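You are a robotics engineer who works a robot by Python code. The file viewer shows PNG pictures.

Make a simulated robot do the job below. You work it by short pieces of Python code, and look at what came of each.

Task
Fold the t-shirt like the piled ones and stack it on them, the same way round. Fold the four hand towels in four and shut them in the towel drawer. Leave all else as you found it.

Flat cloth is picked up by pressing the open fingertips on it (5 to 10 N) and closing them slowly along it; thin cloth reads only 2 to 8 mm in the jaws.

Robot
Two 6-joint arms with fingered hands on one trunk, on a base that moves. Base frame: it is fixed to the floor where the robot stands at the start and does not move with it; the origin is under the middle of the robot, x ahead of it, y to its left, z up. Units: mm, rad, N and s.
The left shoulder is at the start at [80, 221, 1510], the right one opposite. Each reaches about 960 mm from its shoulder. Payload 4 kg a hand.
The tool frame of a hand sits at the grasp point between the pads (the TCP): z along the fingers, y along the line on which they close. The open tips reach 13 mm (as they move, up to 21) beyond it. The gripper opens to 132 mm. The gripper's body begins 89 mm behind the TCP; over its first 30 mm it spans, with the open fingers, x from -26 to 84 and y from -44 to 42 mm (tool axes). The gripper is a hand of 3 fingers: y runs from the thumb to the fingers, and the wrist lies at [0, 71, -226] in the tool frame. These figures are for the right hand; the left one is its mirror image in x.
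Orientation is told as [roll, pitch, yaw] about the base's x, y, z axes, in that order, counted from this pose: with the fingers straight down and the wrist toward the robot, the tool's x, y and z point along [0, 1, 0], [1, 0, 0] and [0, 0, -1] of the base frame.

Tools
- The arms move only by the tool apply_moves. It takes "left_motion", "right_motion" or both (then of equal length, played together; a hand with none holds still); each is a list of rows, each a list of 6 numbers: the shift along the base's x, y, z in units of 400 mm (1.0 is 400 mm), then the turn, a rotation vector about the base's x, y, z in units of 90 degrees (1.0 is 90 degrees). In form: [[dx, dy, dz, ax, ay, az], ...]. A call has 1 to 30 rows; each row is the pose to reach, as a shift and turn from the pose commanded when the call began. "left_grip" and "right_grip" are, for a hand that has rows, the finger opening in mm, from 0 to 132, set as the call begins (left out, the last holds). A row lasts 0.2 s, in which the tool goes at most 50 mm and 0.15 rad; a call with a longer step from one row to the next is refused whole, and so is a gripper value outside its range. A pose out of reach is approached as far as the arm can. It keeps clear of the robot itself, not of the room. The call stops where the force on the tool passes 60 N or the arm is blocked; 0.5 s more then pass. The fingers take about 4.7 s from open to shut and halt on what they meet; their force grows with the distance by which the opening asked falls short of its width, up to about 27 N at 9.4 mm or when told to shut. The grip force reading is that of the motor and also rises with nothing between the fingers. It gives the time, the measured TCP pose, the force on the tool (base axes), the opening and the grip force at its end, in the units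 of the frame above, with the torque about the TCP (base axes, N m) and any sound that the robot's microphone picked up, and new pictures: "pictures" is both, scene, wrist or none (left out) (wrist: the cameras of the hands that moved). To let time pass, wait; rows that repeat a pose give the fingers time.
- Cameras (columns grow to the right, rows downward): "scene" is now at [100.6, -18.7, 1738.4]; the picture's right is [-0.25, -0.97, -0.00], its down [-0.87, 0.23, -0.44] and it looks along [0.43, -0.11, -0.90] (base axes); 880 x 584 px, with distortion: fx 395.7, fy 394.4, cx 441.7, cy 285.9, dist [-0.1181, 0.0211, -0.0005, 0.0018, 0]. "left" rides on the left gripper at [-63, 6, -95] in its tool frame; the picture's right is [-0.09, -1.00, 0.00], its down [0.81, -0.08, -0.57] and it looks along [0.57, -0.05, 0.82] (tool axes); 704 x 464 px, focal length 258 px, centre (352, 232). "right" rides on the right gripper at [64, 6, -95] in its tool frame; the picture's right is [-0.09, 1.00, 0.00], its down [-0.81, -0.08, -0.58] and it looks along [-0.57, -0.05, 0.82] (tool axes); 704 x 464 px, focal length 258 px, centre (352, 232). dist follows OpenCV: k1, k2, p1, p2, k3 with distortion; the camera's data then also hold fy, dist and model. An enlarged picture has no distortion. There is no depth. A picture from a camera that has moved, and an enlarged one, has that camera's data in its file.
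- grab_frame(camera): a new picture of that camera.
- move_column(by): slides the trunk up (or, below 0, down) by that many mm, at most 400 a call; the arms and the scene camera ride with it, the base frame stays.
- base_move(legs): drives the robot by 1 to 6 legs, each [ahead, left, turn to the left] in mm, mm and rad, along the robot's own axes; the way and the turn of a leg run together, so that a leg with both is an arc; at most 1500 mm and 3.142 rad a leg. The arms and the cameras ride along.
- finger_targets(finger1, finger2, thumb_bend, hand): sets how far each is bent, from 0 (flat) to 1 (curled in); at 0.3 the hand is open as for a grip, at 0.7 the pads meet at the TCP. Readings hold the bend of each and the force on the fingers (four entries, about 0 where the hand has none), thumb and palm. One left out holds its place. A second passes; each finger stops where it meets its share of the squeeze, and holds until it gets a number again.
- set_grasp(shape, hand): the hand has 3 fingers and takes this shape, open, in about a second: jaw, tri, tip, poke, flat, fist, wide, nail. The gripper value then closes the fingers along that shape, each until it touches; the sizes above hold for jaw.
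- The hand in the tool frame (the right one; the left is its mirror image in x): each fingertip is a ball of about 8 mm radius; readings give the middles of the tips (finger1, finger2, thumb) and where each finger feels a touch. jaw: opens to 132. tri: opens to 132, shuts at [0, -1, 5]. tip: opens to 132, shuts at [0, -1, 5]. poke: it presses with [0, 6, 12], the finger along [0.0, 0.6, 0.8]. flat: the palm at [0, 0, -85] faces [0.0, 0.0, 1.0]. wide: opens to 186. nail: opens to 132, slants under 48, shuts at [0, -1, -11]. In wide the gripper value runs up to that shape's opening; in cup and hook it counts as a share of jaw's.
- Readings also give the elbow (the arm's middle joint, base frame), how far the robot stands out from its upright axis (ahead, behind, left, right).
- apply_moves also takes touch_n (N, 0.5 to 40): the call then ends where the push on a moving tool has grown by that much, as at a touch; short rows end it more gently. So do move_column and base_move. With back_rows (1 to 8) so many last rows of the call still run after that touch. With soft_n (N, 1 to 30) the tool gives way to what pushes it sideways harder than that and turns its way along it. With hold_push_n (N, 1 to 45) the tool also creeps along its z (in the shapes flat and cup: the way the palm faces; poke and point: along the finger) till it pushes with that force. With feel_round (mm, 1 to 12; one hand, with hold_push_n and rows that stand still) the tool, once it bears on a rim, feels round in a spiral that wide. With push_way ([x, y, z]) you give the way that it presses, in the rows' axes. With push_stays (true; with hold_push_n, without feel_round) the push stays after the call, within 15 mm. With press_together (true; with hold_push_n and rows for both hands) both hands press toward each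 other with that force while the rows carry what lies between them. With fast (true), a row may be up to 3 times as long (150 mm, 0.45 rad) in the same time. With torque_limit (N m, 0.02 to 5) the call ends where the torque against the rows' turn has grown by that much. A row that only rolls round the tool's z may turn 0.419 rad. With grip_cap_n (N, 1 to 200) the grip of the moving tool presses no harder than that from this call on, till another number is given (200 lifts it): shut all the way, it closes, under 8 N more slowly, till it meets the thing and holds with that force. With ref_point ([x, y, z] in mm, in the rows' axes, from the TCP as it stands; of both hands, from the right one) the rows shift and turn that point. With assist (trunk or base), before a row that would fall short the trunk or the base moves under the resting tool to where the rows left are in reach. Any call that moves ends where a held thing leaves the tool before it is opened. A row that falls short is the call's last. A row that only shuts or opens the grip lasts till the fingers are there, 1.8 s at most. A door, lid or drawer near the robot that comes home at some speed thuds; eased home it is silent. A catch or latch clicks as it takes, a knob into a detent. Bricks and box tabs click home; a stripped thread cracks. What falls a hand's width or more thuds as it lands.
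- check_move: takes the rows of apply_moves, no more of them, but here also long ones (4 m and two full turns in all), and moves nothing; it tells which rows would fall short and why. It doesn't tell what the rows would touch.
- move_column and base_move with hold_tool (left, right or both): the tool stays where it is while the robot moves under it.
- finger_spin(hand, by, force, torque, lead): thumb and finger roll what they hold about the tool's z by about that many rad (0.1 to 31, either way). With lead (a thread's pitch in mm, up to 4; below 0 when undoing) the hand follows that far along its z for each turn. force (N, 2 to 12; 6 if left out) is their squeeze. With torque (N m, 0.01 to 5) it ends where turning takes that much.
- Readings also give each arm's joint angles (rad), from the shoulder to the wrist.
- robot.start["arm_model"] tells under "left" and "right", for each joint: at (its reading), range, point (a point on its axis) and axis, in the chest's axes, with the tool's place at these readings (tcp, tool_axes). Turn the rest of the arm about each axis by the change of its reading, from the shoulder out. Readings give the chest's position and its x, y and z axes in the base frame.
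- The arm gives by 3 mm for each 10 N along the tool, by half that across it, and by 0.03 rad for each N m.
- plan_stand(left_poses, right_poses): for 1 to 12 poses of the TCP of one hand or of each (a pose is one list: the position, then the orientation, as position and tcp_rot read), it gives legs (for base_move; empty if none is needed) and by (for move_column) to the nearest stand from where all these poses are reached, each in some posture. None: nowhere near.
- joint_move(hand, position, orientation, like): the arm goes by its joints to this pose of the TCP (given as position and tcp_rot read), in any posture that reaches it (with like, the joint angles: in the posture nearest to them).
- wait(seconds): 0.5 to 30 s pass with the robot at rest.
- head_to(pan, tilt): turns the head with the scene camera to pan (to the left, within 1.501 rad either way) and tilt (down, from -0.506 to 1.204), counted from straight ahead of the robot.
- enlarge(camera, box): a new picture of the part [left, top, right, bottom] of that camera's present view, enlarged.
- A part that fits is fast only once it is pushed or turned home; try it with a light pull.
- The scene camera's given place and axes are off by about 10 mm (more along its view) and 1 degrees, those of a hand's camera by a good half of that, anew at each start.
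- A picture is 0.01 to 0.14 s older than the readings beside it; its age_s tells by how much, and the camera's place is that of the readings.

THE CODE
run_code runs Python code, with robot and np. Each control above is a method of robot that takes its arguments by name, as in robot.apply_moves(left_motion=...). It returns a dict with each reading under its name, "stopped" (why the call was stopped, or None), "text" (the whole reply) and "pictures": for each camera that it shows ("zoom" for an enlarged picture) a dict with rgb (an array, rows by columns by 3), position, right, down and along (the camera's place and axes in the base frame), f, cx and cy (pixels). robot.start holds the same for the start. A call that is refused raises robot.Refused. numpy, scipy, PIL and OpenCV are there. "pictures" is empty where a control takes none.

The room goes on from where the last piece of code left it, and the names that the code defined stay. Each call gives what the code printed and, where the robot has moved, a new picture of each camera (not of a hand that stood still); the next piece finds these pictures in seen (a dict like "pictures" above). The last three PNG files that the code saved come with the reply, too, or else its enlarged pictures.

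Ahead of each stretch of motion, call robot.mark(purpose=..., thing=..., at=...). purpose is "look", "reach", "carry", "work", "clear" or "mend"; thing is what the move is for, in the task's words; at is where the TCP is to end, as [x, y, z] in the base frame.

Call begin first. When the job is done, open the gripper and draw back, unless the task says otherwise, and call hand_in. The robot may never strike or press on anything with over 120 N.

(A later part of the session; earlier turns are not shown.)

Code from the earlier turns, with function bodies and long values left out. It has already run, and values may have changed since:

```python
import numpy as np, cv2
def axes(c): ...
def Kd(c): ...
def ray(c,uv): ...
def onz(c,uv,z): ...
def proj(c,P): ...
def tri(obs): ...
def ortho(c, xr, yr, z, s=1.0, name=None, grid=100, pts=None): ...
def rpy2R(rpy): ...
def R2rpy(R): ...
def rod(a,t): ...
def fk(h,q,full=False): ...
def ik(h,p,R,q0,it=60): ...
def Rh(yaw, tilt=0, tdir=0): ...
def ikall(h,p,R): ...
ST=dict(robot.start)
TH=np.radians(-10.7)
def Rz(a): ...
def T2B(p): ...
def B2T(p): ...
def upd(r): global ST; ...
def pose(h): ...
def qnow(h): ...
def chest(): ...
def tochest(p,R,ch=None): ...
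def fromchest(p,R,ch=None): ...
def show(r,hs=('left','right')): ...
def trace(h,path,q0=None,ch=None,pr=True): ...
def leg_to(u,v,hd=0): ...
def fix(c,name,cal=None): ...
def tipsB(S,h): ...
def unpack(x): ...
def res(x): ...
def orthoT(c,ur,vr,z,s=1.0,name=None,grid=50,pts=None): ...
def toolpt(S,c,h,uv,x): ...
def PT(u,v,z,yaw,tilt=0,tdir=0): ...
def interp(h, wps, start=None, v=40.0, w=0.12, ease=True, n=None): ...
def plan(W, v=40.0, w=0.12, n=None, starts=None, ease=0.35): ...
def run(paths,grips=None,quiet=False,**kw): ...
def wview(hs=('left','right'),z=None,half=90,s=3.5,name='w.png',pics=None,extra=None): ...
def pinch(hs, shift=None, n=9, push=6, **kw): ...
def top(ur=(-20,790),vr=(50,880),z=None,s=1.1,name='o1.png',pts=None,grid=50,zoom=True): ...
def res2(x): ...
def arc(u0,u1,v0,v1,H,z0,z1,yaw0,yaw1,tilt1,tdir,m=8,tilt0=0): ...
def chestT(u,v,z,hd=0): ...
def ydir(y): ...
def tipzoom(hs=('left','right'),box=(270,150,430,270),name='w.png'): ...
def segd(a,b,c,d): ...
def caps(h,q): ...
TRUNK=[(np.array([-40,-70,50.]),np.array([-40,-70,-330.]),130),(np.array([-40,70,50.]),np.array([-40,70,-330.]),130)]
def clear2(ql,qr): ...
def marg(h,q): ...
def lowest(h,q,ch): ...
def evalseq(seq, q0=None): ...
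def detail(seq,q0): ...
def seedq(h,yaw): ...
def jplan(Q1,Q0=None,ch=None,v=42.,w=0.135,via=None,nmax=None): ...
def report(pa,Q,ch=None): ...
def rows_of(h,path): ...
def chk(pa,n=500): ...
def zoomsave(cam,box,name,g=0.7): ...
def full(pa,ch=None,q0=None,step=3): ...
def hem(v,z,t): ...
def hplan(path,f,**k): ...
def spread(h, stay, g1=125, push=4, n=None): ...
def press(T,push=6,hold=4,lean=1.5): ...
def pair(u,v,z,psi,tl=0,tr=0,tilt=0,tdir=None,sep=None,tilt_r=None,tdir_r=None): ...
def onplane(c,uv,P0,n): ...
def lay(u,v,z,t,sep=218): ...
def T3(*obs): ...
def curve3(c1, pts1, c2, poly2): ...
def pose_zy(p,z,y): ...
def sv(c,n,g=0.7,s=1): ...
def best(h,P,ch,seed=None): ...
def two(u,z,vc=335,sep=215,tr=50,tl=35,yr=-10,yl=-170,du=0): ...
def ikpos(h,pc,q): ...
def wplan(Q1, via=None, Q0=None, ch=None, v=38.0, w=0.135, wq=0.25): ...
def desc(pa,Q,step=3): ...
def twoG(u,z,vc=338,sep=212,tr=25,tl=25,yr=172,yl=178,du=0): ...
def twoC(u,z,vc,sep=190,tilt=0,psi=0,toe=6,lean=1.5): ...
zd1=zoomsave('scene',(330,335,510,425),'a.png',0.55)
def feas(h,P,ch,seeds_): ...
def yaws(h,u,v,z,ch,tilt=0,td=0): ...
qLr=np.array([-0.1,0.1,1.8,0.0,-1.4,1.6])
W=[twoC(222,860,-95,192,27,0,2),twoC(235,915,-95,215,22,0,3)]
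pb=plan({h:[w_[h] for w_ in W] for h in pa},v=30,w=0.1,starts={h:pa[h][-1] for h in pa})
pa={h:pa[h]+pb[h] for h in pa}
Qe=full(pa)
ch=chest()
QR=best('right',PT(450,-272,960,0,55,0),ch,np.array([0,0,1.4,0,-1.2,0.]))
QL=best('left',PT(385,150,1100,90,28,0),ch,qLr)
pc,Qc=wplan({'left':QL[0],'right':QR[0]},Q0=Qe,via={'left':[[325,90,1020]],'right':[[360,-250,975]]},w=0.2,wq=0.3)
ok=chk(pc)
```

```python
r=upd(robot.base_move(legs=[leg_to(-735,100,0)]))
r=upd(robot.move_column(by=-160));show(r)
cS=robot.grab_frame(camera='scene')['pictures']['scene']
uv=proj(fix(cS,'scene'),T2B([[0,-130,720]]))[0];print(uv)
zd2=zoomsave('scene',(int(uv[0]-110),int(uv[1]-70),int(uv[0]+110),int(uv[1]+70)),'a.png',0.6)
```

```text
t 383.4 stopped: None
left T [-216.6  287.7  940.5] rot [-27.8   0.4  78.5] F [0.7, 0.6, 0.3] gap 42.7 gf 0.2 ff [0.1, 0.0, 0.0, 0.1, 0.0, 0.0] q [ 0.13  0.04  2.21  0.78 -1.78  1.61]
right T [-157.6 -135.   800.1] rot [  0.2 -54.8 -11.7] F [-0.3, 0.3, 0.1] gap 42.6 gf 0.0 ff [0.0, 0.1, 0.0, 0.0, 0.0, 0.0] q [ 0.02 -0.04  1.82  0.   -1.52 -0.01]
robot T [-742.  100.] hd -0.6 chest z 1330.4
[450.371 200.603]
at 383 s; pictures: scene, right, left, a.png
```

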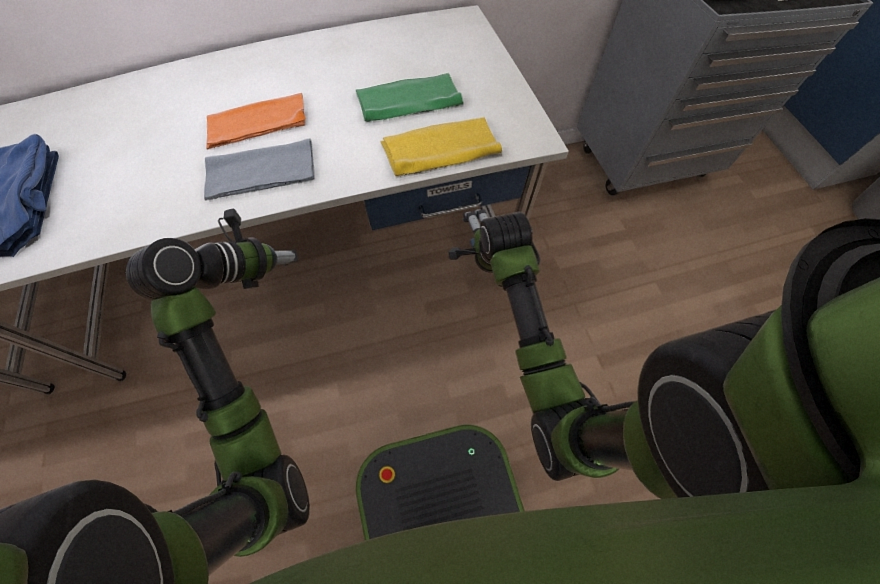

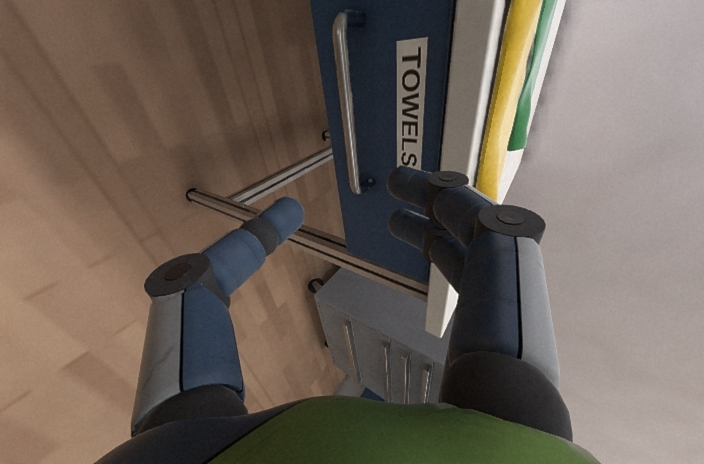

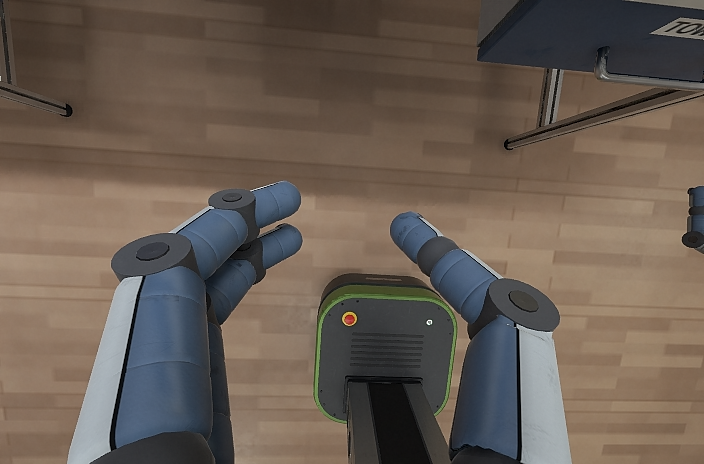

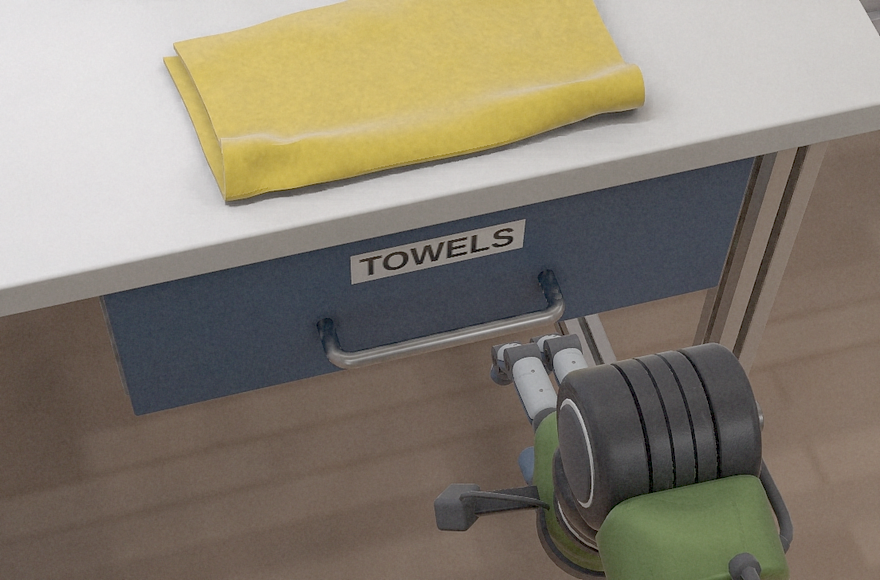

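```python
cR=robot.grab_frame(camera='right')['pictures']['right'];cr=fix(cR,'right');cl=fix(robot.grab_frame(camera='left')['pictures']['left'],'left')
print('bendL',T3((cr,(340,21)),(zd2,(340,357))),'bendR',T3((cr,(356,189)),(zd2,(555,313))))
print('postL',T3((cr,(359,19)),(zd2,(325,326))),'postR',T3((cr,(371,182)),(zd2,(546,277))))
print('bar',curve3(cr,[(342,60),(346,100),(351,140)],zd1,[(360,330),(600,268)]))
print('BL',T3((cl,(477,61)),(zd2,(135,415))),'BR',T3((cr,(349,255)),(zd2,(719,288))))
nU=Rz(TH)@np.array([1,0,0.])
print(B2T(onplane(zd2,np.array([(106,296),(135,415),(719,288),(753,160)],float),T2B([14,0,0]),nU)).round())
for z in (250,300,350): print(z,(B2T(onz(cl,np.array([(346,378),(423,379),(385,287),(317,340),(456,340)],float),z))-[-742,100,0]).round().tolist())
```

```text
bendL (array([-17.3, -53. , 703.4]), array([1.7, 1.8])) bendR (array([ -15.5, -207.3,  699. ]), array([1.2, 2.2]))
postL (array([ 13. , -50.9, 701.3]), array([0.2, 0.2])) postR (array([  13.5, -210.2,  702. ]), array([0.8, 1.5]))
bar [[ -20.5  -78.4  702.9    0. ]
 [ -20.6 -110.   702.8    0.1]
 [ -21.1 -146.7  704.3    0.2]]
BL (array([ 20.3,  90. , 640.4]), array([1.2, 2. ])) BR (array([   8.1, -347.6,  652.8]), array([0.8, 1.8]))
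[[  14.   89.  778.]
 [  14.   90.  647.]
 [  14. -353.  642.]
 [  14. -350.  776.]]
250 [[-59.0, 131.0, 250.0], [-59.0, -136.0, 250.0], [265.0, 21.0, 250.0], [75.0, 234.0, 250.0], [87.0, -238.0, 250.0]]
300 [[-22.0, 135.0, 300.0], [-22.0, -116.0, 300.0], [282.0, 32.0, 300.0], [104.0, 232.0, 300.0], [115.0, -211.0, 300.0]]
350 [[15.0, 139.0, 350.0], [15.0, -95.0, 350.0], [299.0, 43.0, 350.0], [133.0, 229.0, 350.0], [143.0, -184.0, 350.0]]
at 383 s; pictures: none, as the robot has not moved
```

```python
pa=plan({'right':[PT(-72,-130,731,0,62,0),PT(-18,-130,701.5,0,62,0)]},v=28,w=0.1);full(pa);ok=chk(pa)
if ok:
    r=run(pa,{'right':34},quiet=True)
    print(r['stopped'],r['right_ft_force'])
    r=run({'right':[pa['right'][-1]]*7},{'right':0})
    zr=zoomsave('right',(230,110,470,290),'b.png')
```

```text
right worst err 0.0 min margin 0.55 max dq 0.13 end q [ 0.    0.35  0.98  0.01 -0.94 -0.02]
None [-0.5, 0.6, 0.3]
t 387.4 stopped: None
right T [ -17.9 -129.9  696.7] rot [  0.6 -61.8 -11.2] F [2.5, 0.1, -3.6] gap 2.3 gf 26.6 ff [0.1, 0.0, 0.1, 0.1, 21.9, 0.0] q [ 0.    0.34  0.99  0.01 -0.94 -0.02]
robot T [-742.  100.] hd -0.6 chest z 1330.3
at 387 s; pictures: scene, right, b.png
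```

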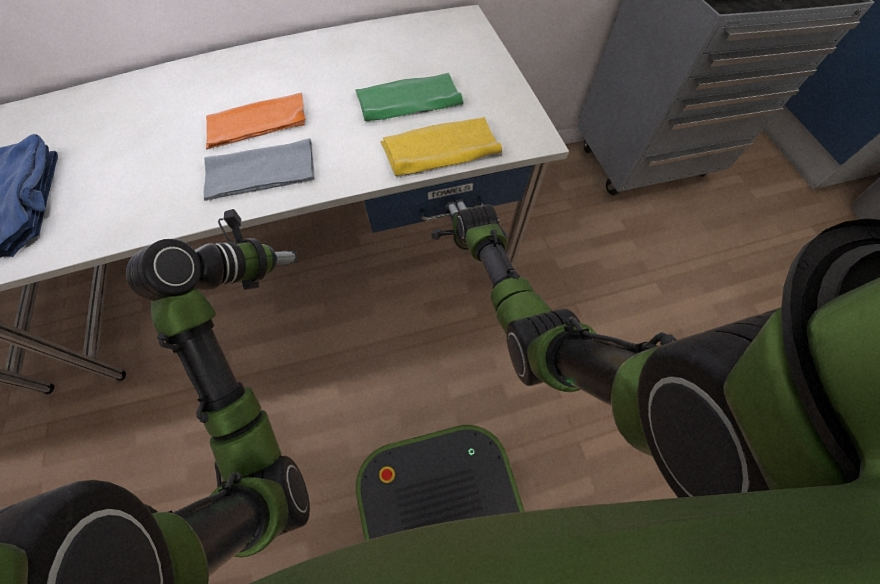

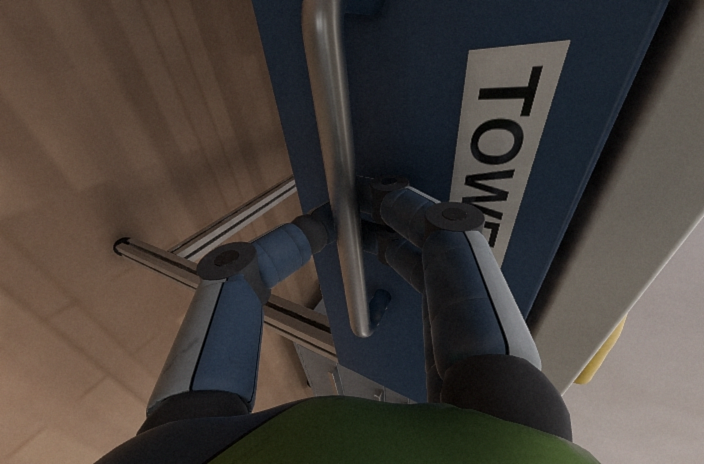

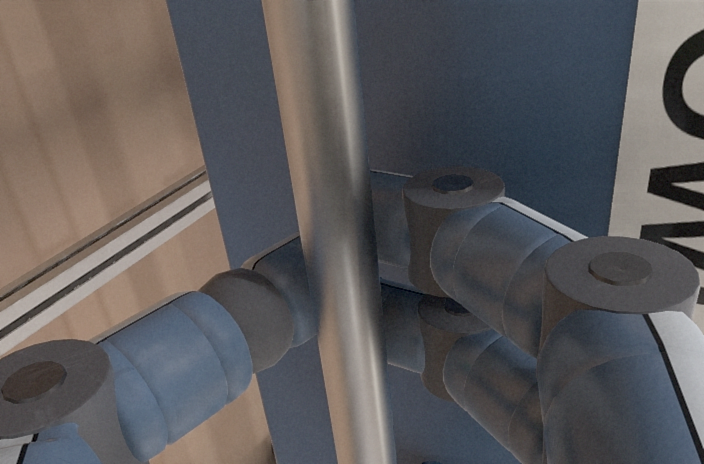

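```python
robot.mark(purpose='work',thing='towel drawer: pull open',at=list(T2B([-330,-130,698])))
ux=Rz(TH)@np.array([1.,0,0])
def urows(ds): return [list(np.r_[ux*d/400,0,0,0]) for d in ds]
r=upd(robot.apply_moves(right_motion=urows([-5,-10,-15,-20]),touch_n=28,soft_n=10));show(r,['right'])
if not r['stopped']:
    r=upd(robot.apply_moves(right_motion=urows(-np.cumsum([8,14,18,20,20,20,20,20,20,16,12,8])),soft_n=10));show(r,['right'])
```

```text
t 388.8 stopped: None
right T [ -37.3 -129.9  697.3] rot [  0.6 -62.  -11.2] F [2.7, 0.7, -4.8] gap 0.6 gf 27.2 ff [0.1, 0.0, 0.0, 0.1, 22.8, 0.0] q [ 0.    0.27  1.08  0.01 -0.96 -0.02]
robot T [-742.  100.] hd -0.6 chest z 1330.4
t 391.7 stopped: None
right T [-232.6 -130.   697.8] rot [  0.6 -62.1 -11.2] F [2.6, 0.5, -7.4] gap 0.4 gf 27.5 ff [0.1, 0.1, 0.0, 0.1, 24.9, 0.0] q [ 0.02 -0.27  1.68  0.02 -1.02 -0.04]
robot T [-742.  100.] hd -0.6 chest z 1330.4
at 392 s; pictures: scene, right
```

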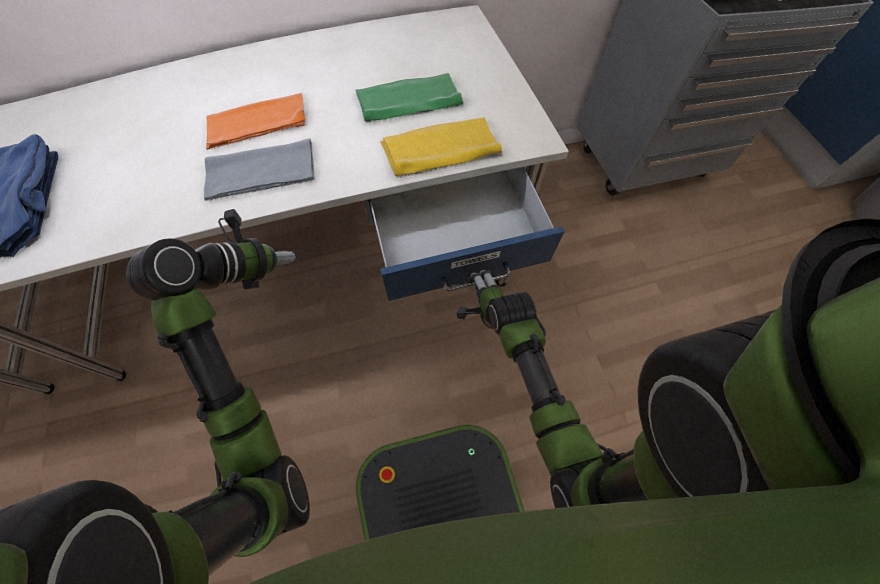

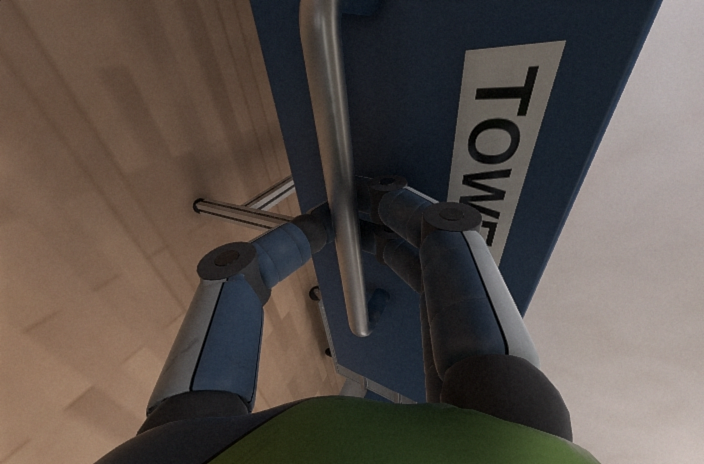

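```python
zd3=zoomsave('scene',(355,155,575,305),'a.png',0.7)
cL=robot.grab_frame(camera='left')['pictures']['left'];sv(cL,'b.png')
```

```text
at 392 s; pictures: a.png, b.png
```

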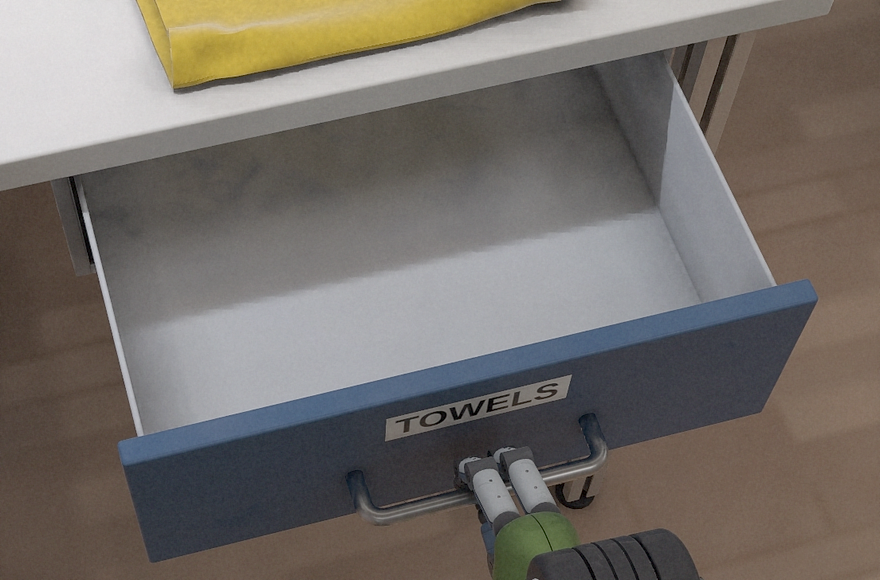

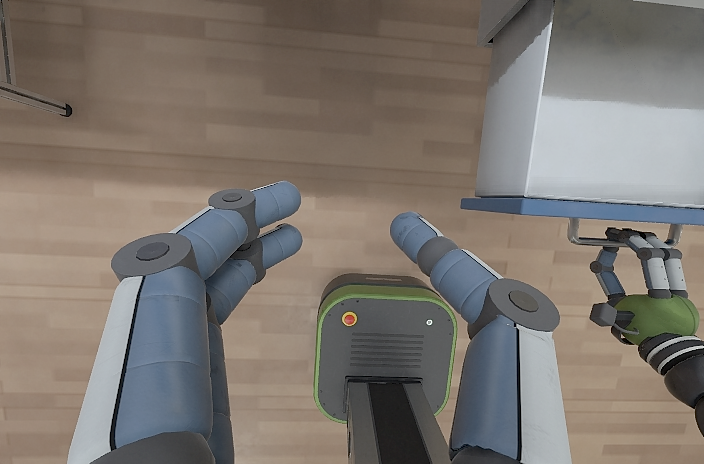

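```python
cl=fix(cL,'left')
print('top front L',T3((zd3,(124,463)),(cl,(522,214))),'side top at front',T3((zd3,(137,434)),(cl,(526,196))))
print([B2T(onz(zd3,np.array(p,float),765))[0].round().tolist() for p in [(78,178),(137,434),(668,55),(775,284)]])
for z in (645,650,655,660): print(z,[B2T(onz(zd3,np.array(p,float),z))[0].round().tolist() for p in [(593,68),(658,205),(702,300)]])
r=upd(robot.apply_moves(right_motion=urows(-np.cumsum([5]*24)),soft_n=10,touch_n=10));show(r,['right'])
zd4=zoomsave('scene',(355,155,615,365),'a.png',0.7)
```

```text
top front L (array([-205.8,   89.2,  782.9]), array([0.2, 0.1])) side top at front (array([-184.3,   78.6,  772.7]), array([2.6, 1.7]))
[[23.0, 75.0, 765.0], [-178.0, 78.0, 765.0], [21.0, -343.0, 765.0], [-179.0, -340.0, 765.0]]
645 [[123.0, -344.0, 645.0], [-19.0, -346.0, 645.0], [-109.0, -346.0, 645.0]]
650 [[119.0, -342.0, 650.0], [-22.0, -343.0, 650.0], [-112.0, -344.0, 650.0]]
655 [[115.0, -339.0, 655.0], [-25.0, -341.0, 655.0], [-114.0, -341.0, 655.0]]
660 [[111.0, -337.0, 660.0], [-29.0, -339.0, 660.0], [-117.0, -339.0, 660.0]]
t 397.0 stopped: None
right T [-352.  -130.2  698.1] rot [  0.5 -62.1 -11.1] F [3.0, 1.3, -9.0] gap 0.2 gf 27.2 ff [0.0, 0.0, 0.0, 0.0, 26.1, 0.1] q [ 0.04 -0.57  1.87  0.03 -0.92 -0.07]
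robot T [-742.  100.] hd -0.6 chest z 1330.4
at 397 s; pictures: scene, right, a.png
```

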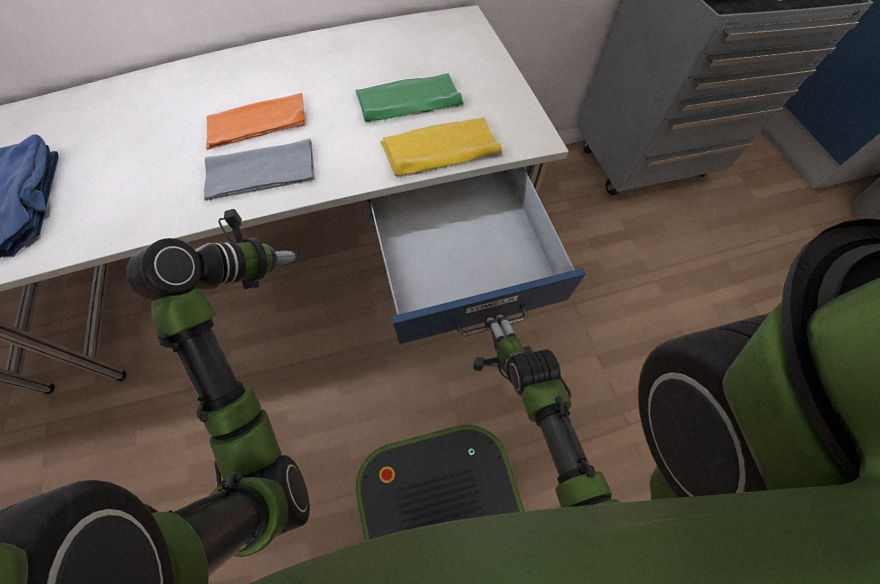

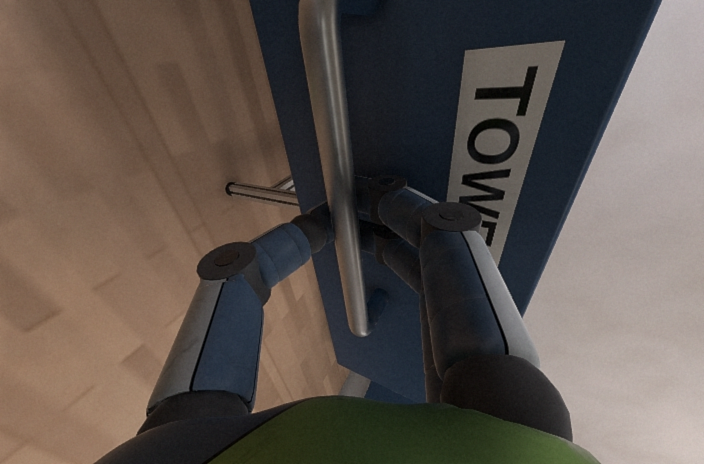

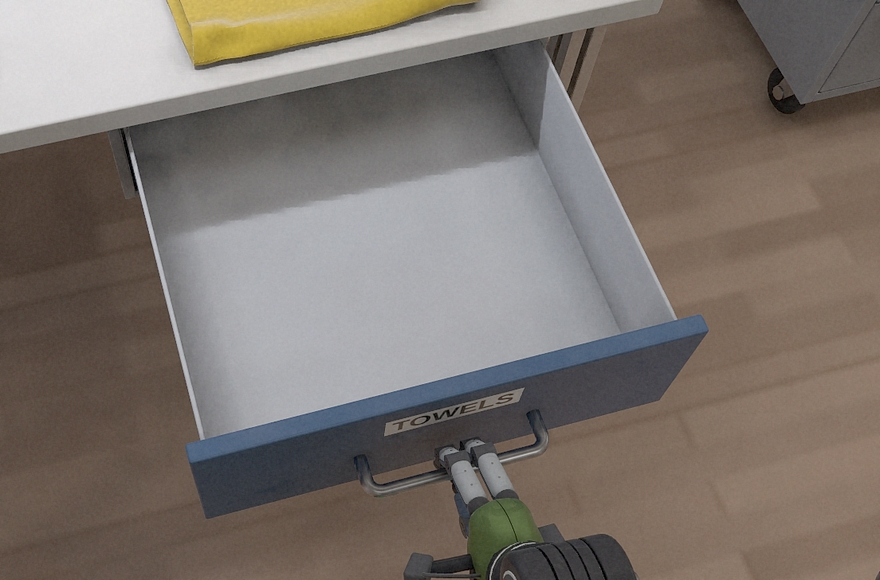

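```python
import time
ZF=658
def slotpath(h,row,col,yaw=None):
    u0,u1={'rear':(-82,-70),'front':(-222,-222)}[row]
    if yaw is None: yaw={('right','rear'):90,('right','front'):-90,('left','rear'):-90,('left','front'):90}[(h,row)]
    v0,v1,td={'L':(42,-92,90),'R':(-305,-172,-90)}[col];s=np.sign(v1-v0)
    return [PT(u0,v0,960,yaw,5,td),PT(u0,v0,ZF+145,yaw,8,td),PT((u0+u1)/2,(v0+v1)/2,ZF+85,yaw,17,td),PT(u1,v1,ZF+35,yaw,25,td),PT(u1,v1+35*s,ZF+60,yaw,25,td)],yaw
def seedfor(h,yaw): return np.array([-0.3,0.2,1.3,0,-1.0,(1.5 if (h=='left')==(yaw>0) else -1.5)])
def pathm(h,Ps,ch,yaw):
    q=seedfor(h,yaw);m=9
    for P in Ps:
        q,e=ik(h,*tochest(*P,ch),q,30)
        if e>1.5:return -9
        t=min(segd(a,b,c,e_)-r1-r2 for a,b,r1 in caps(h,q)[1:6] for c,e_,r2 in TRUNK)
        m=min(m,marg(h,q),(t+55)/150)
        if m<0:return m
    return m
PK=dict(O=(352,338),Gy=(160,337),Y=(102,-134),Gn=(316,-97))
def standok(u,v,hd):
    R_=Rz(np.radians(hd))[:2,:2]
    col=np.array([[x,y] for x in (-35,-150,-290) for y in np.linspace(-135,135,7)])@R_.T+[u,v]
    d=np.maximum(np.maximum(-325-col[:,0],col[:,1]-92),0);d2=np.maximum(np.maximum(-362-col[:,0],col[:,1]+45),0)
    return min(d.min(),d2.min())>45 and col[:,0].max()<-60
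def evalstand(st):
    ch=chestT(*st);o={}
    for h in ('left','right'):
        for n,(u,v) in PK.items():
            for y in (90,-90): o[h[0],n,y]=pathm(h,[PT(u,v,840,y,0,0),PT(u-20,v,985,y,12,0)],ch,y)
        for row in ('rear','front'):
            for col in 'LR':
                Ps,y=slotpath(h,row,col);o[h[0],row+col,y]=pathm(h,Ps,ch,y)
    return o
t0=time.time();RES={}
for st in [(u,v,cz,hd) for u,v in [(-380,200),(-450,200),(-520,150),(-450,50),(-520,0),(-400,-60),(-450,-130),(-550,-130),(-300,300),(-220,330),(-350,330)] for cz in (1310,1380) for hd in (0,-20,-40)]:
    if not standok(st[0],st[1],st[3]): continue
    RES[st]=evalstand(st)
    print(st,' '.join(f'{k[0]}{k[1]}{"+" if k[2]>0 else "-"}{m:.2f}' for k,m in RES[st].items() if m>0.08))
    if time.time()-t0>100:break
print(time.time()-t0)
```

```text
(-380, 200, 1310, 0) lO+0.18 lY+0.49 rGy-0.29 rGn+0.12
(-380, 200, 1310, -20) lY+0.41 rGy-0.39 rrearR+0.14
(-380, 200, 1310, -40) lY+0.32 lGn+0.41 rY+0.09 rrearR+0.17
(-380, 200, 1380, 0) lGy+0.10 lY+0.27 rGy-0.45 rY+0.12 rGn+0.24 rGn-0.10
(-380, 200, 1380, -20) lO+0.16 lY+0.44 rGy-0.40 rY+0.13 rrearR+0.31
(-380, 200, 1380, -40) lY+0.39 lGn+0.53 rY+0.22 rrearR+0.32
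(-450, 200, 1310, 0) lfrontL+0.13 lfrontR+0.10 rGy-0.36 rrearR+0.16
(-450, 200, 1310, -20) lO+0.14 lY+0.49 rrearR+0.15
(-450, 200, 1310, -40) lY+0.35 lGn+0.27 rY+0.18 rrearR+0.21
(-450, 200, 1380, 0) lGy+0.15 rGy-0.50 rY+0.14 rrearR+0.29
(-450, 200, 1380, -20) lY+0.55 rY+0.19 rrearR+0.30
(-450, 200, 1380, -40) lO+0.12 lO-0.15 lY+0.50 rY+0.22 rrearR+0.34
(-520, 150, 1310, 0) lfrontR+0.21 rrearR+0.10
(-520, 150, 1310, -20) lY+0.47 lfrontR+0.09 rY+0.10 rrearR+0.11
(-520, 150, 1310, -40) lO-0.15 lY+0.33 rrearR+0.19
(-520, 150, 1380, 0) lGy+0.17 lGy-0.11 lfrontL+0.09 lfrontR+0.11 rY+0.14 rrearR+0.25
(-520, 150, 1380, -20) lY+0.42 lfrontL+0.18 lfrontR+0.13 rY+0.22 rY-0.13 rrearR+0.24
(-520, 150, 1380, -40) lGy-0.08 lY+0.49
(-450, 50, 1310, 0) lY+0.37 lfrontR+0.10
(-450, 50, 1310, -20) lO-0.20 lY+0.26 lGn+0.16
(-450, 50, 1310, -40) lO-0.19 lY+0.16 lGn+0.27 rY-0.10
(-450, 50, 1380, 0) lGy-0.13 lY+0.53 lfrontR+0.14
(-450, 50, 1380, -20) lGy-0.12 lY+0.43 rY-0.13 rfrontL-0.17
(-450, 50, 1380, -40) lO-0.32 lGy-0.19 lY+0.35 lGn+0.41 rY+0.10 rY-0.22 rrearR+0.12 rfrontL-0.21
(-520, 0, 1310, 0) lGy-0.14 lY+0.37 lfrontR+0.22
(-520, 0, 1310, -20) lGy-0.10 lY+0.25 lfrontR+0.11 rY-0.15 rfrontL-0.15
(-520, 0, 1310, -40) lGy-0.12 lY+0.13 lGn+0.30 rfrontL-0.14
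(-520, 0, 1380, 0) lGy-0.26 lY+0.44 lfrontL+0.12 lfrontR+0.27 rY-0.16
(-520, 0, 1380, -20) lGy-0.24 lY+0.40 lfrontR+0.16 rY-0.27 rfrontL-0.32
(-520, 0, 1380, -40) lGy-0.28 lY+0.30 lfrontR+0.09 rfrontL-0.28
(-400, -60, 1310, 0) lY+0.18 lGn+0.21 rGn-0.27
(-400, -60, 1310, -20) lO-0.25 lY+0.10 lGn+0.21 rfrontL-0.16
(-400, -60, 1380, 0) lGy-0.23 lY+0.35 rY-0.17 rfrontL-0.12
(-400, -60, 1380, -20) lO-0.38 lGy-0.25 lY+0.30 lGn+0.35 rY-0.22 rfrontL-0.17
(-450, -130, 1310, 0) lGy-0.21 lY+0.13 lfrontR+0.15 rY-0.12 rfrontL-0.16
(-450, -130, 1310, -20) lGy-0.20 lGn+0.19 rY-0.21 rfrontL-0.18
(-450, -130, 1380, 0) lGy-0.35 lY+0.29 lfrontR+0.22 rY-0.28 rfrontL-0.23
(-450, -130, 1380, -20) lGy-0.36 lY+0.21 lGn+0.32 lfrontR+0.09 rY-0.35 rfrontL-0.18
(-550, -130, 1310, 0) lGy-0.34 lY+0.23 lfrontR+0.30 rY-0.22 rfrontL-0.30
(-550, -130, 1310, -20) lGy-0.29 lY+0.11 rfrontL-0.33
(-550, -130, 1310, -40) lGy-0.32 lGn+0.20 rfrontL-0.19
(-550, -130, 1380, 0) lY+0.36 lfrontR+0.35 rY-0.35 rfrontL-0.33
(-550, -130, 1380, -20) lGy-0.43 lY+0.25 rfrontL-0.32
(-550, -130, 1380, -40) lGy-0.47 lY+0.14 rfrontL-0.19
(-300, 300, 1310, 0) lO+0.18 lY+0.17 rO-0.27 rGy-0.12 rGn+0.13
(-300, 300, 1310, -20) lY+0.25 rGy-0.18 rGn+0.21 rrearR+0.14
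(-300, 300, 1310, -40) lY+0.20 lGn+0.50 rGy-0.23 rY+0.13 rrearR+0.29
(-300, 300, 1380, 0) lO+0.31 lGy+0.21 rO-0.41 rGy-0.30 rY+0.20 rGn+0.27
(-300, 300, 1380, -20) lO+0.20 lGy+0.10 lY+0.26 rGy-0.34 rY+0.24 rGn+0.34 rrearR+0.17
(-300, 300, 1380, -40) lO+0.09 lY+0.20 lGn+0.49 rGy-0.37 rY+0.28 rrearR+0.43
(-220, 330, 1310, 0) lO+0.13 lY+0.22 rO-0.15 rGn+0.10
(-220, 330, 1310, -20) lY+0.13 lGn+0.25 rO-0.25 rGy-0.10 rGn+0.15
(-220, 330, 1310, -40) lGn+0.39 rO-0.10 rGy-0.12 rY+0.11 rGn+0.27 rrearR+0.26
(-220, 330, 1380, 0) lO+0.28 lGy+0.15 rO-0.30 rGy-0.17 rGn+0.26
(-220, 330, 1380, -20) lO+0.20 lY+0.12 rO-0.38 rGy-0.28 rY+0.22 rGn+0.29
(-220, 330, 1380, -40) lO+0.11 lGn+0.42 rGy-0.28 rY+0.29 rGn+0.25 rrearR+0.33
(-350, 330, 1310, 0) lO+0.28 lGy+0.09 rO-0.30 rGy-0.10 rY+0.10 rGn+0.22
(-350, 330, 1310, -20) lO+0.14 lY+0.31 rGy-0.18 rY+0.12 rrearR+0.30
(-350, 330, 1310, -40) lY+0.26 lGn+0.22 rGy-0.25 rY+0.21 rrearR+0.35
(-350, 330, 1380, 0) lO+0.13 lGy+0.26 rGy-0.27 rY+0.29 rGn+0.36
(-350, 330, 1380, -20) lO+0.28 lGy+0.20 rGy-0.33 rY+0.29 rrearR+0.34
(-350, 330, 1380, -40) lO+0.16 lY+0.27 rGy-0.38 rY+0.35 rrearR+0.50
9.681156873703003
at 397 s; pictures: none, as the robot has not moved
```

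```python
def PT2(u,v,z,yaw,tv=0,tu=0):
    # fingers lean by tv toward +v and by tu toward +u (deg)
    t=np.hypot(tv,tu);return PT(u,v,z,yaw,t,np.degrees(np.arctan2(tv,tu)) if t>0 else 0)
def slotpath(h,row,col,yaw=None,tu=8):
    u0,u1={'rear':(-82,-70),'front':(-222,-222)}[row]
    if yaw is None: yaw={('right','rear'):90,('right','front'):-90,('left','rear'):-90,('left','front'):90}[(h,row)]
    v0,v1,sg={'L':(42,-92,1),'R':(-305,-172,-1)}[col];s=np.sign(v1-v0)
    return [PT2(u0,v0,ZF+190,yaw,8*sg,tu+5),PT2(u0,v0,ZF+145,yaw,10*sg,tu),PT2((u0+u1)/2,(v0+v1)/2,ZF+85,yaw,17*sg,tu),PT2(u1,v1,ZF+35,yaw,25*sg,tu*0.6),PT2(u1,v1+35*s,ZF+60,yaw,25*sg,tu)],yaw
def evalstand(st):
    ch=chestT(*st);o={}
    for h in ('left','right'):
        for n,(u,v) in PK.items():
            for y in (90,-90): o[h[0],n,y]=pathm(h,[PT(u,v,840,y,0,0),PT(u-20,v,985,y,25,st[3])],ch,y)
        for row in ('rear','front'):
            for col in 'LR':
                Ps,y=slotpath(h,row,col);o[h[0],row+col,y]=pathm(h,Ps,ch,y)
    return o
t0=time.time();RES={}
for st in [(u,v,cz,hd) for u,v in [(-380,200),(-450,200),(-520,150),(-450,50),(-520,0),(-400,-60),(-400,60),(-450,-130),(-550,-130),(-300,300),(-220,330),(-350,330),(-430,330),(-300,400)] for cz in (1380,1440,1500) for hd in (0,-20,-40,-60)]:
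    if not standok(st[0],st[1],st[3]): continue
    RES[st]=evalstand(st)
    good={k:m for k,m in RES[st].items() if m>0.1}
    if len({k[1] for k in good})>=5: print(st,' '.join(f'{k[0]}{k[1]}{"+" if k[2]>0 else "-"}{m:.2f}' for k,m in good.items()))
print(time.time()-t0)
```

```text
(-380, 200, 1380, -20) lO+0.30 lO-0.20 lGy+0.17 lY+0.51 rGy-0.40 rY+0.32 rrearL+0.13 rrearR+0.26
(-380, 200, 1380, -40) lO+0.13 lO-0.13 lY+0.49 lGn+0.53 rY+0.35 rrearL+0.19 rrearR+0.43
(-380, 200, 1440, -20) lO+0.40 lO-0.31 lGy+0.24 lGy-0.18 lY+0.53 rY+0.43 rY-0.17 rrearL+0.28 rrearR+0.24
(-380, 200, 1440, -40) lO+0.20 lO-0.28 lY+0.55 lGn+0.20 rY+0.44 rY-0.22 rrearL+0.34 rrearR+0.45
(-380, 200, 1440, -60) lO-0.22 lGy-0.20 lY+0.30 lGn+0.72 rrearL+0.28
(-450, 200, 1440, -40) lO+0.16 lO-0.22 lGy-0.23 lY+0.70 rrearL+0.38 rfrontL-0.11
(-450, 200, 1440, -60) lO-0.29 lGy-0.17 lY+0.53 lGn+0.25 rfrontR-0.11
(-520, 150, 1380, 0) lGy+0.32 lGy-0.24 lfrontL+0.23 lfrontR+0.20 rY+0.30 rY-0.15 rrearL+0.10 rrearR+0.38
(-520, 150, 1380, -20) lGy+0.19 lGy-0.19 lY+0.42 lfrontL+0.12 lfrontR+0.11 rY+0.35 rY-0.21 rrearL+0.16 rrearR+0.42
(-450, 50, 1380, -40) lO-0.34 lGy-0.18 lY+0.31 lGn+0.58 rY+0.10 rY-0.22 rrearR+0.31 rfrontL-0.26
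(-450, 50, 1440, -20) lGy-0.42 lY+0.63 rY+0.24 rY-0.39 rrearL+0.13 rrearR+0.30 rfrontL-0.17
(-450, 50, 1440, -40) lO-0.14 lGy-0.36 lY+0.39 lGn+0.28 rrearL+0.21 rfrontL-0.36 rfrontR-0.17
(-450, 50, 1440, -60) lO-0.29 lGy-0.12 lGn+0.49 rfrontL-0.30 rfrontR-0.18
(-450, 50, 1500, -40) lGy-0.54 lY+0.33 lrearR-0.13 rfrontL-0.31 rfrontR-0.32
(-520, 0, 1380, 0) lGy+0.17 lGy-0.41 lY+0.44 lfrontL+0.31 lfrontR+0.26 rY+0.12 rY-0.33 rrearR+0.10
(-520, 0, 1380, -20) lGy-0.34 lY+0.62 lfrontL+0.18 lfrontR+0.21 rY-0.34 rrearR+0.23 rfrontL-0.32 rfrontR-0.14
(-520, 0, 1380, -40) lGy-0.26 lY+0.42 rrearL+0.19 rfrontL-0.31 rfrontR-0.15
(-520, 0, 1380, -60) lGy-0.13 lY+0.36 lGn+0.37 rfrontL-0.17 rfrontR-0.16
(-520, 0, 1440, 0) lGy-0.19 lfrontL+0.31 lfrontR+0.26 rY+0.23 rY-0.45 rrearR+0.24
(-520, 0, 1440, -20) lGy-0.49 lY+0.74 lrearR-0.12 lfrontL+0.23 lfrontR+0.20 rrearL+0.20 rfrontL-0.38 rfrontR-0.18
(-400, -60, 1380, -20) lO-0.39 lGy-0.35 lY+0.23 lGn+0.53 rY-0.33 rfrontL-0.19 rfrontR-0.11
(-400, -60, 1440, -20) lGy-0.47 lY+0.35 lGn+0.39 rY-0.48 rrearR+0.15 rfrontL-0.26 rfrontR-0.12
(-400, -60, 1500, -20) lGy-0.53 lY+0.34 rY+0.14 rY-0.53 rrearL+0.17 rfrontL-0.38 rfrontR-0.13
(-400, 60, 1380, -20) lO+0.16 lO-0.35 lGy-0.23 lY+0.45 lGn+0.32 rY+0.11 rY-0.20 rrearR+0.12
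(-400, 60, 1380, -40) lO-0.27 lGy-0.17 lY+0.22 lGn+0.58 rY+0.18 rY-0.20 rrearR+0.25 rfrontL-0.18
(-400, 60, 1440, -40) lO-0.42 lGy-0.32 lY+0.29 lGn+0.62 rY+0.25 rY-0.34 rrearL+0.18 rrearR+0.19 rfrontL-0.27 rfrontR-0.11
(-400, 60, 1500, -40) lO-0.26 lGy-0.25 lY+0.25 lGn+0.29 lrearR-0.10 rrearL+0.20 rfrontL-0.39 rfrontR-0.23
(-450, -130, 1380, -20) lGy-0.42 lY+0.28 lGn+0.37 rY-0.44 rfrontL-0.16 rfrontR-0.24
(-450, -130, 1440, -20) lGy-0.59 lY+0.38 rY-0.47 rrearL+0.13 rfrontL-0.21 rfrontR-0.36
(-450, -130, 1500, 0) lGy-0.22 lY+0.57 lY-0.11 lrearR-0.17 lfrontL+0.26 lfrontR+0.19 rY+0.12 rY-0.56 rrearL+0.17 rfrontL-0.20 rfrontR-0.22
(-550, -130, 1380, -20) lGy-0.50 lY+0.45 rrearL+0.18 rfrontL-0.28 rfrontR-0.35
(-550, -130, 1440, 0) lY+0.30 lrearR-0.16 lfrontL+0.20 lfrontR+0.36 rY-0.33 rrearL+0.16 rfrontL-0.34 rfrontR-0.17
(-300, 300, 1380, -40) lO+0.23 lY+0.25 lGn+0.49 rGy-0.35 rY+0.48 rrearL+0.36 rrearR+0.42
(-300, 300, 1380, -60) lY+0.25 lGn+0.69 rGy-0.14 rY+0.53 rrearL+0.40 rrearR+0.44
(-300, 300, 1440, -40) lO+0.32 lO-0.13 lY+0.24 lGn+0.11 rGy-0.35 rY+0.59 rrearL+0.38 rrearR+0.43
(-300, 300, 1440, -60) lO-0.10 lY+0.29 lGn+0.74 rY+0.41 rrearL+0.42 rrearR+0.42
(-300, 300, 1500, -20) lO+0.62 lO-0.27 rGy-0.40 rY+0.34 rY-0.10 rrearL+0.13 rrearR+0.30
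(-220, 330, 1380, -40) lO+0.23 lGn+0.52 rGy-0.23 rY+0.37 rGn+0.25 rrearL+0.22 rrearR+0.25
(-220, 330, 1380, -60) lGn+0.55 rGy-0.11 rY+0.56 rrearL+0.37 rrearR+0.44
(-220, 330, 1440, -40) lO+0.15 lGn+0.43 rGy-0.22 rY+0.46 rrearL+0.23 rrearR+0.32
(-220, 330, 1500, -40) lO-0.21 rGy-0.23 rY+0.43 rrearL+0.25 rrearR+0.35
(-220, 330, 1500, -60) lO+0.13 lGn+0.64 rY+0.53 rrearL+0.38 rrearR+0.13
(-350, 330, 1380, -20) lO+0.46 lGy+0.17 rGy-0.41 rY+0.46 rrearL+0.17 rrearR+0.27
(-350, 330, 1380, -40) lO+0.31 lY+0.33 rGy-0.39 rY+0.54 rrearL+0.40 rrearR+0.48
(-350, 330, 1380, -60) lO+0.10 lY+0.35 lGn+0.62 rY+0.13 rrearL+0.42 rrearR+0.53
(-350, 330, 1440, -20) lO+0.57 lO-0.18 lGy+0.22 rGy-0.55 rY+0.57 rrearL+0.20 rrearR+0.34
(-350, 330, 1500, -20) lO+0.18 lGy+0.18 rGy-0.42 rY+0.57 rY-0.14 rrearL+0.28 rrearR+0.39
(-430, 330, 1380, -20) lO+0.12 lGy+0.38 rGy-0.43 rY+0.53 rrearL+0.37 rrearR+0.50
(-430, 330, 1380, -40) lO+0.36 lO-0.10 lGy+0.27 lY+0.48 rY+0.17 rrearL+0.39 rrearR+0.55
(-300, 400, 1380, -40) lO+0.41 lY+0.19 rGy-0.26 rY+0.63 rrearL+0.36 rrearR+0.44
(-300, 400, 1380, -60) lO+0.21 lY+0.19 lGn+0.50 rGy-0.22 rY+0.36 rrearL+0.45 rrearR+0.56
(-300, 400, 1440, -40) lO+0.53 rGy-0.41 rY+0.69 rrearL+0.36 rrearR+0.45
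(-300, 400, 1500, -40) lO+0.59 lO-0.19 rGy-0.34 rY+0.39 rrearL+0.16 rfrontR-0.15
23.440709590911865
at 397 s; pictures: none, as the robot has not moved
```

```python
for st in [(-220,330,1380,-40),(-220,300,1380,-40),(-200,310,1400,-38),(-230,280,1380,-35),(-200,300,1400,-42),(-180,320,1400,-40)]:
    o=evalstand(st);print(st,standok(st[0],st[1],st[3]),{k[0]+k[1]+str(k[2]):round(float(o[k]),2) for k in [('r','Y',90),('r','Gn',90),('r','rearL',90),('r','rearR',90),('l','O',90),('l','Gy',90)]})
for st in [(-520,100,1400,0),(-520,60,1400,0),(-540,80,1400,5),(-500,100,1400,5),(-560,100,1380,0)]:
    o=evalstand(st);print(st,standok(st[0],st[1],st[3]),{k[0]+k[1]+str(k[2]):round(float(o[k]),2) for k in [('l','Gy',90),('l','frontL',90),('l','frontR',90)]})
```

```text
(-220, 330, 1380, -40) True {'rY90': 0.37, 'rGn90': 0.25, 'rrearL90': 0.22, 'rrearR90': 0.25, 'lO90': 0.23, 'lGy90': -0.3}
(-220, 300, 1380, -40) True {'rY90': 0.35, 'rGn90': 0.32, 'rrearL90': 0.22, 'rrearR90': 0.2, 'lO90': 0.2, 'lGy90': -0.48}
(-200, 310, 1400, -38) True {'rY90': 0.31, 'rGn90': 0.46, 'rrearL90': 0.21, 'rrearR90': 0.12, 'lO90': 0.14, 'lGy90': -0.34}
(-230, 280, 1380, -35) True {'rY90': 0.29, 'rGn90': 0.45, 'rrearL90': 0.19, 'rrearR90': 0.13, 'lO90': 0.21, 'lGy90': -0.35}
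(-200, 300, 1400, -42) True {'rY90': 0.36, 'rGn90': 0.33, 'rrearL90': 0.26, 'rrearR90': 0.2, 'lO90': 0.13, 'lGy90': -0.6}
(-180, 320, 1400, -40) True {'rY90': 0.3, 'rGn90': 0.52, 'rrearL90': 0.16, 'rrearR90': 0.12, 'lO90': -0.02, 'lGy90': -0.32}
(-520, 100, 1400, 0) True {'lGy90': 0.3, 'lfrontL90': 0.27, 'lfrontR90': 0.24}
(-520, 60, 1400, 0) True {'lGy90': 0.26, 'lfrontL90': 0.31, 'lfrontR90': 0.3}
(-540, 80, 1400, 5) True {'lGy90': -9.0, 'lfrontL90': 0.35, 'lfrontR90': 0.29}
(-500, 100, 1400, 5) True {'lGy90': 0.31, 'lfrontL90': 0.27, 'lfrontR90': 0.23}
(-560, 100, 1380, 0) True {'lGy90': -0.11, 'lfrontL90': 0.35, 'lfrontR90': 0.32}
at 397 s; pictures: none, as the robot has not moved
```

```python
ch=chest()
pa=plan({'right':[PT(-353,-130,700,0,62,0)]},n=5)
pb=plan({'right':[PT(-392,-130,722,0,62,0),PT(-400,-125,800,5,58,0)]},v=30,starts={'right':pa['right'][-1]})
pa={'right':pa['right']+pb['right']};Qe=full(pa);print(chk(pa),[round(clear2(qnow('left'),q)[1]) for q in trace('right',pa['right'],pr=False)[0]])
QR=best('right',PT(-195,-50,890,129,12,0),ch,np.array([-0.2,0.2,1.8,0,-1.5,-2.0]));print(QR)
pc,Qc=wplan({'right':QR[0]},Q0=Qe,via={'right':[[-320,-95,880]]},w=0.19);desc(pc,Qc,2)
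```

```text
right worst err 0.0 min margin 0.29 max dq 0.11 end q [-0.04 -0.74  2.28 -0.07 -1.22 -0.01]
True [-37, -37, -37, -36, -36, -37, -38, -34, -31, -29]
(array([-0.332,  0.136,  1.956, -0.706, -1.581, -2.069]), np.float64(0.18177870437271493), np.float64(0.42573234761340584))
0  r [-396, -123, 806] z[0.8, 0.0, -0.5] y[0.5, 0.1, 0.8] m0.27 [338. -30.] 866
2  r [-377, -116, 832] z[0.8, 0.1, -0.5] y[0.4, 0.4, 0.8] m0.22 [338. -31.] 891
4  r [-353, -107, 858] z[0.8, 0.2, -0.6] y[0.3, 0.7, 0.7] m0.18 [338. -29.] 902
6  r [-326, -97, 877] z[0.7, 0.3, -0.6] y[0.1, 0.9, 0.5] m0.17 [329. -24.] 902
8  r [-294, -85, 888] z[0.6, 0.3, -0.7] y[-0.1, 0.9, 0.3] m0.21 [306. -15.] 902
10  r [-256, -72, 892] z[0.5, 0.2, -0.8] y[-0.3, 0.9, 0.1] m0.31 [266.   1.] 900
12  r [-217, -58, 891] z[0.3, 0.1, -0.9] y[-0.5, 0.9, -0.1] m0.46 [217.  30.] 901
14  r [-195, -50, 890] z[0.2, 0.0, -1.0] y[-0.6, 0.8, -0.1] m0.43 [187.  51.] 902
14  r [-195, -50, 890] z[0.2, 0.0, -1.0] y[-0.6, 0.8, -0.1] m0.43 [187.  51.] 902
at 397 s; pictures: scene
```

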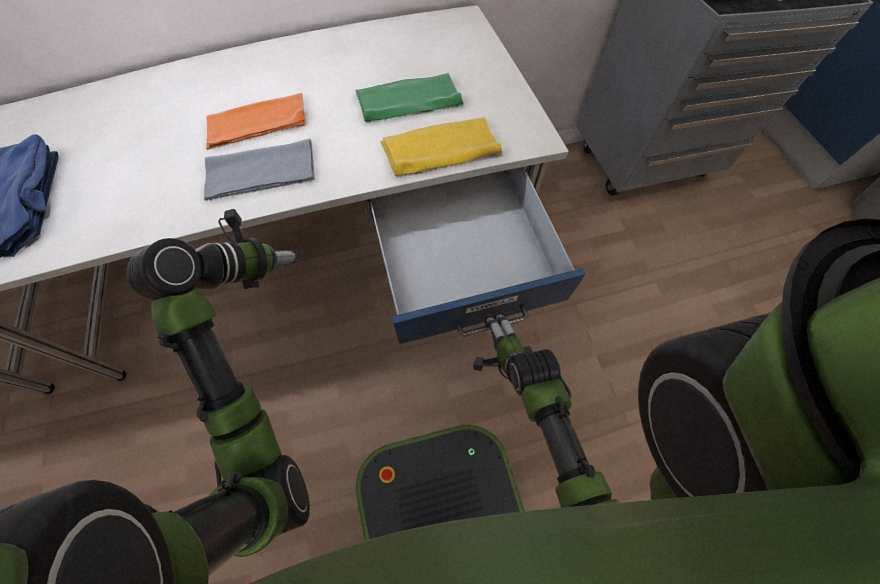

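```python
def arcclear(u,v,hd):
    x,y,a=ST['robot x, y, heading'];L=leg_to(u,v,hd);best_=1e9
    P=np.array([x,y,0.]);A=a;N=40
    for i in range(N):
        P=P+Rz(A+L[2]/N/2)@np.array([L[0],L[1],0])/N;A+=L[2]/N
        col=B2T(np.array([P+Rz(A)@[xx,yy,0] for xx in (-35,-150,-290) for yy in np.linspace(-135,135,7)]))
        for (u0,u1,v0,v1) in [(-325,20,-352,92),(-362,-320,-215,-45),(6,760,-446,1349)]:
            d=np.hypot(np.maximum(np.maximum(u0-col[:,0],col[:,0]-u1),0),np.maximum(np.maximum(v0-col[:,1],col[:,1]-v1),0)).min();best_=min(best_,d)
    return round(best_)
print(arcclear(-220,315,-40))
robot.mark(purpose='clear',thing='towel drawer handle',at=list(pa['right'][-1][0]))
r=run(pa,{'right':36},quiet=True);print(r['stopped'],r['right_ft_force'])
robot.mark(purpose='reach',thing='yellow hand towel, middle of the strip',at=list(T2B([102,-134,842])))
r=run(pc,{'right':56},fast=True,quiet=True)
r=upd(robot.move_column(by=50))
r=upd(robot.base_move(legs=[leg_to(-220,315,-40)]));show(r)
```

```text
141
None [-0.4, -0.1, -0.2]
t 409.4 stopped: None
left T [301.9 133.6 990.2] rot [-27.8   0.4  39.7] F [1.1, -0.1, -0.9] gap 42.7 gf 0.0 ff [0.0, 0.0, 0.1, 0.0, 0.0, 0.1] q [ 0.14  0.04  2.21  0.78 -1.78  1.61]
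right T [ 107.6 -143.5  940. ] rot [-9.5  7.2 79. ] F [0.1, -0.1, -0.8] gap 55.5 gf 0.1 ff [0.0, 0.1, 0.0, 0.0, 0.1, 0.0] q [-0.33  0.13  1.96 -0.7  -1.58 -2.07]
robot T [-224.  314.] hd -39.4 chest z 1380.4
at 409 s; pictures: scene, right, left
```

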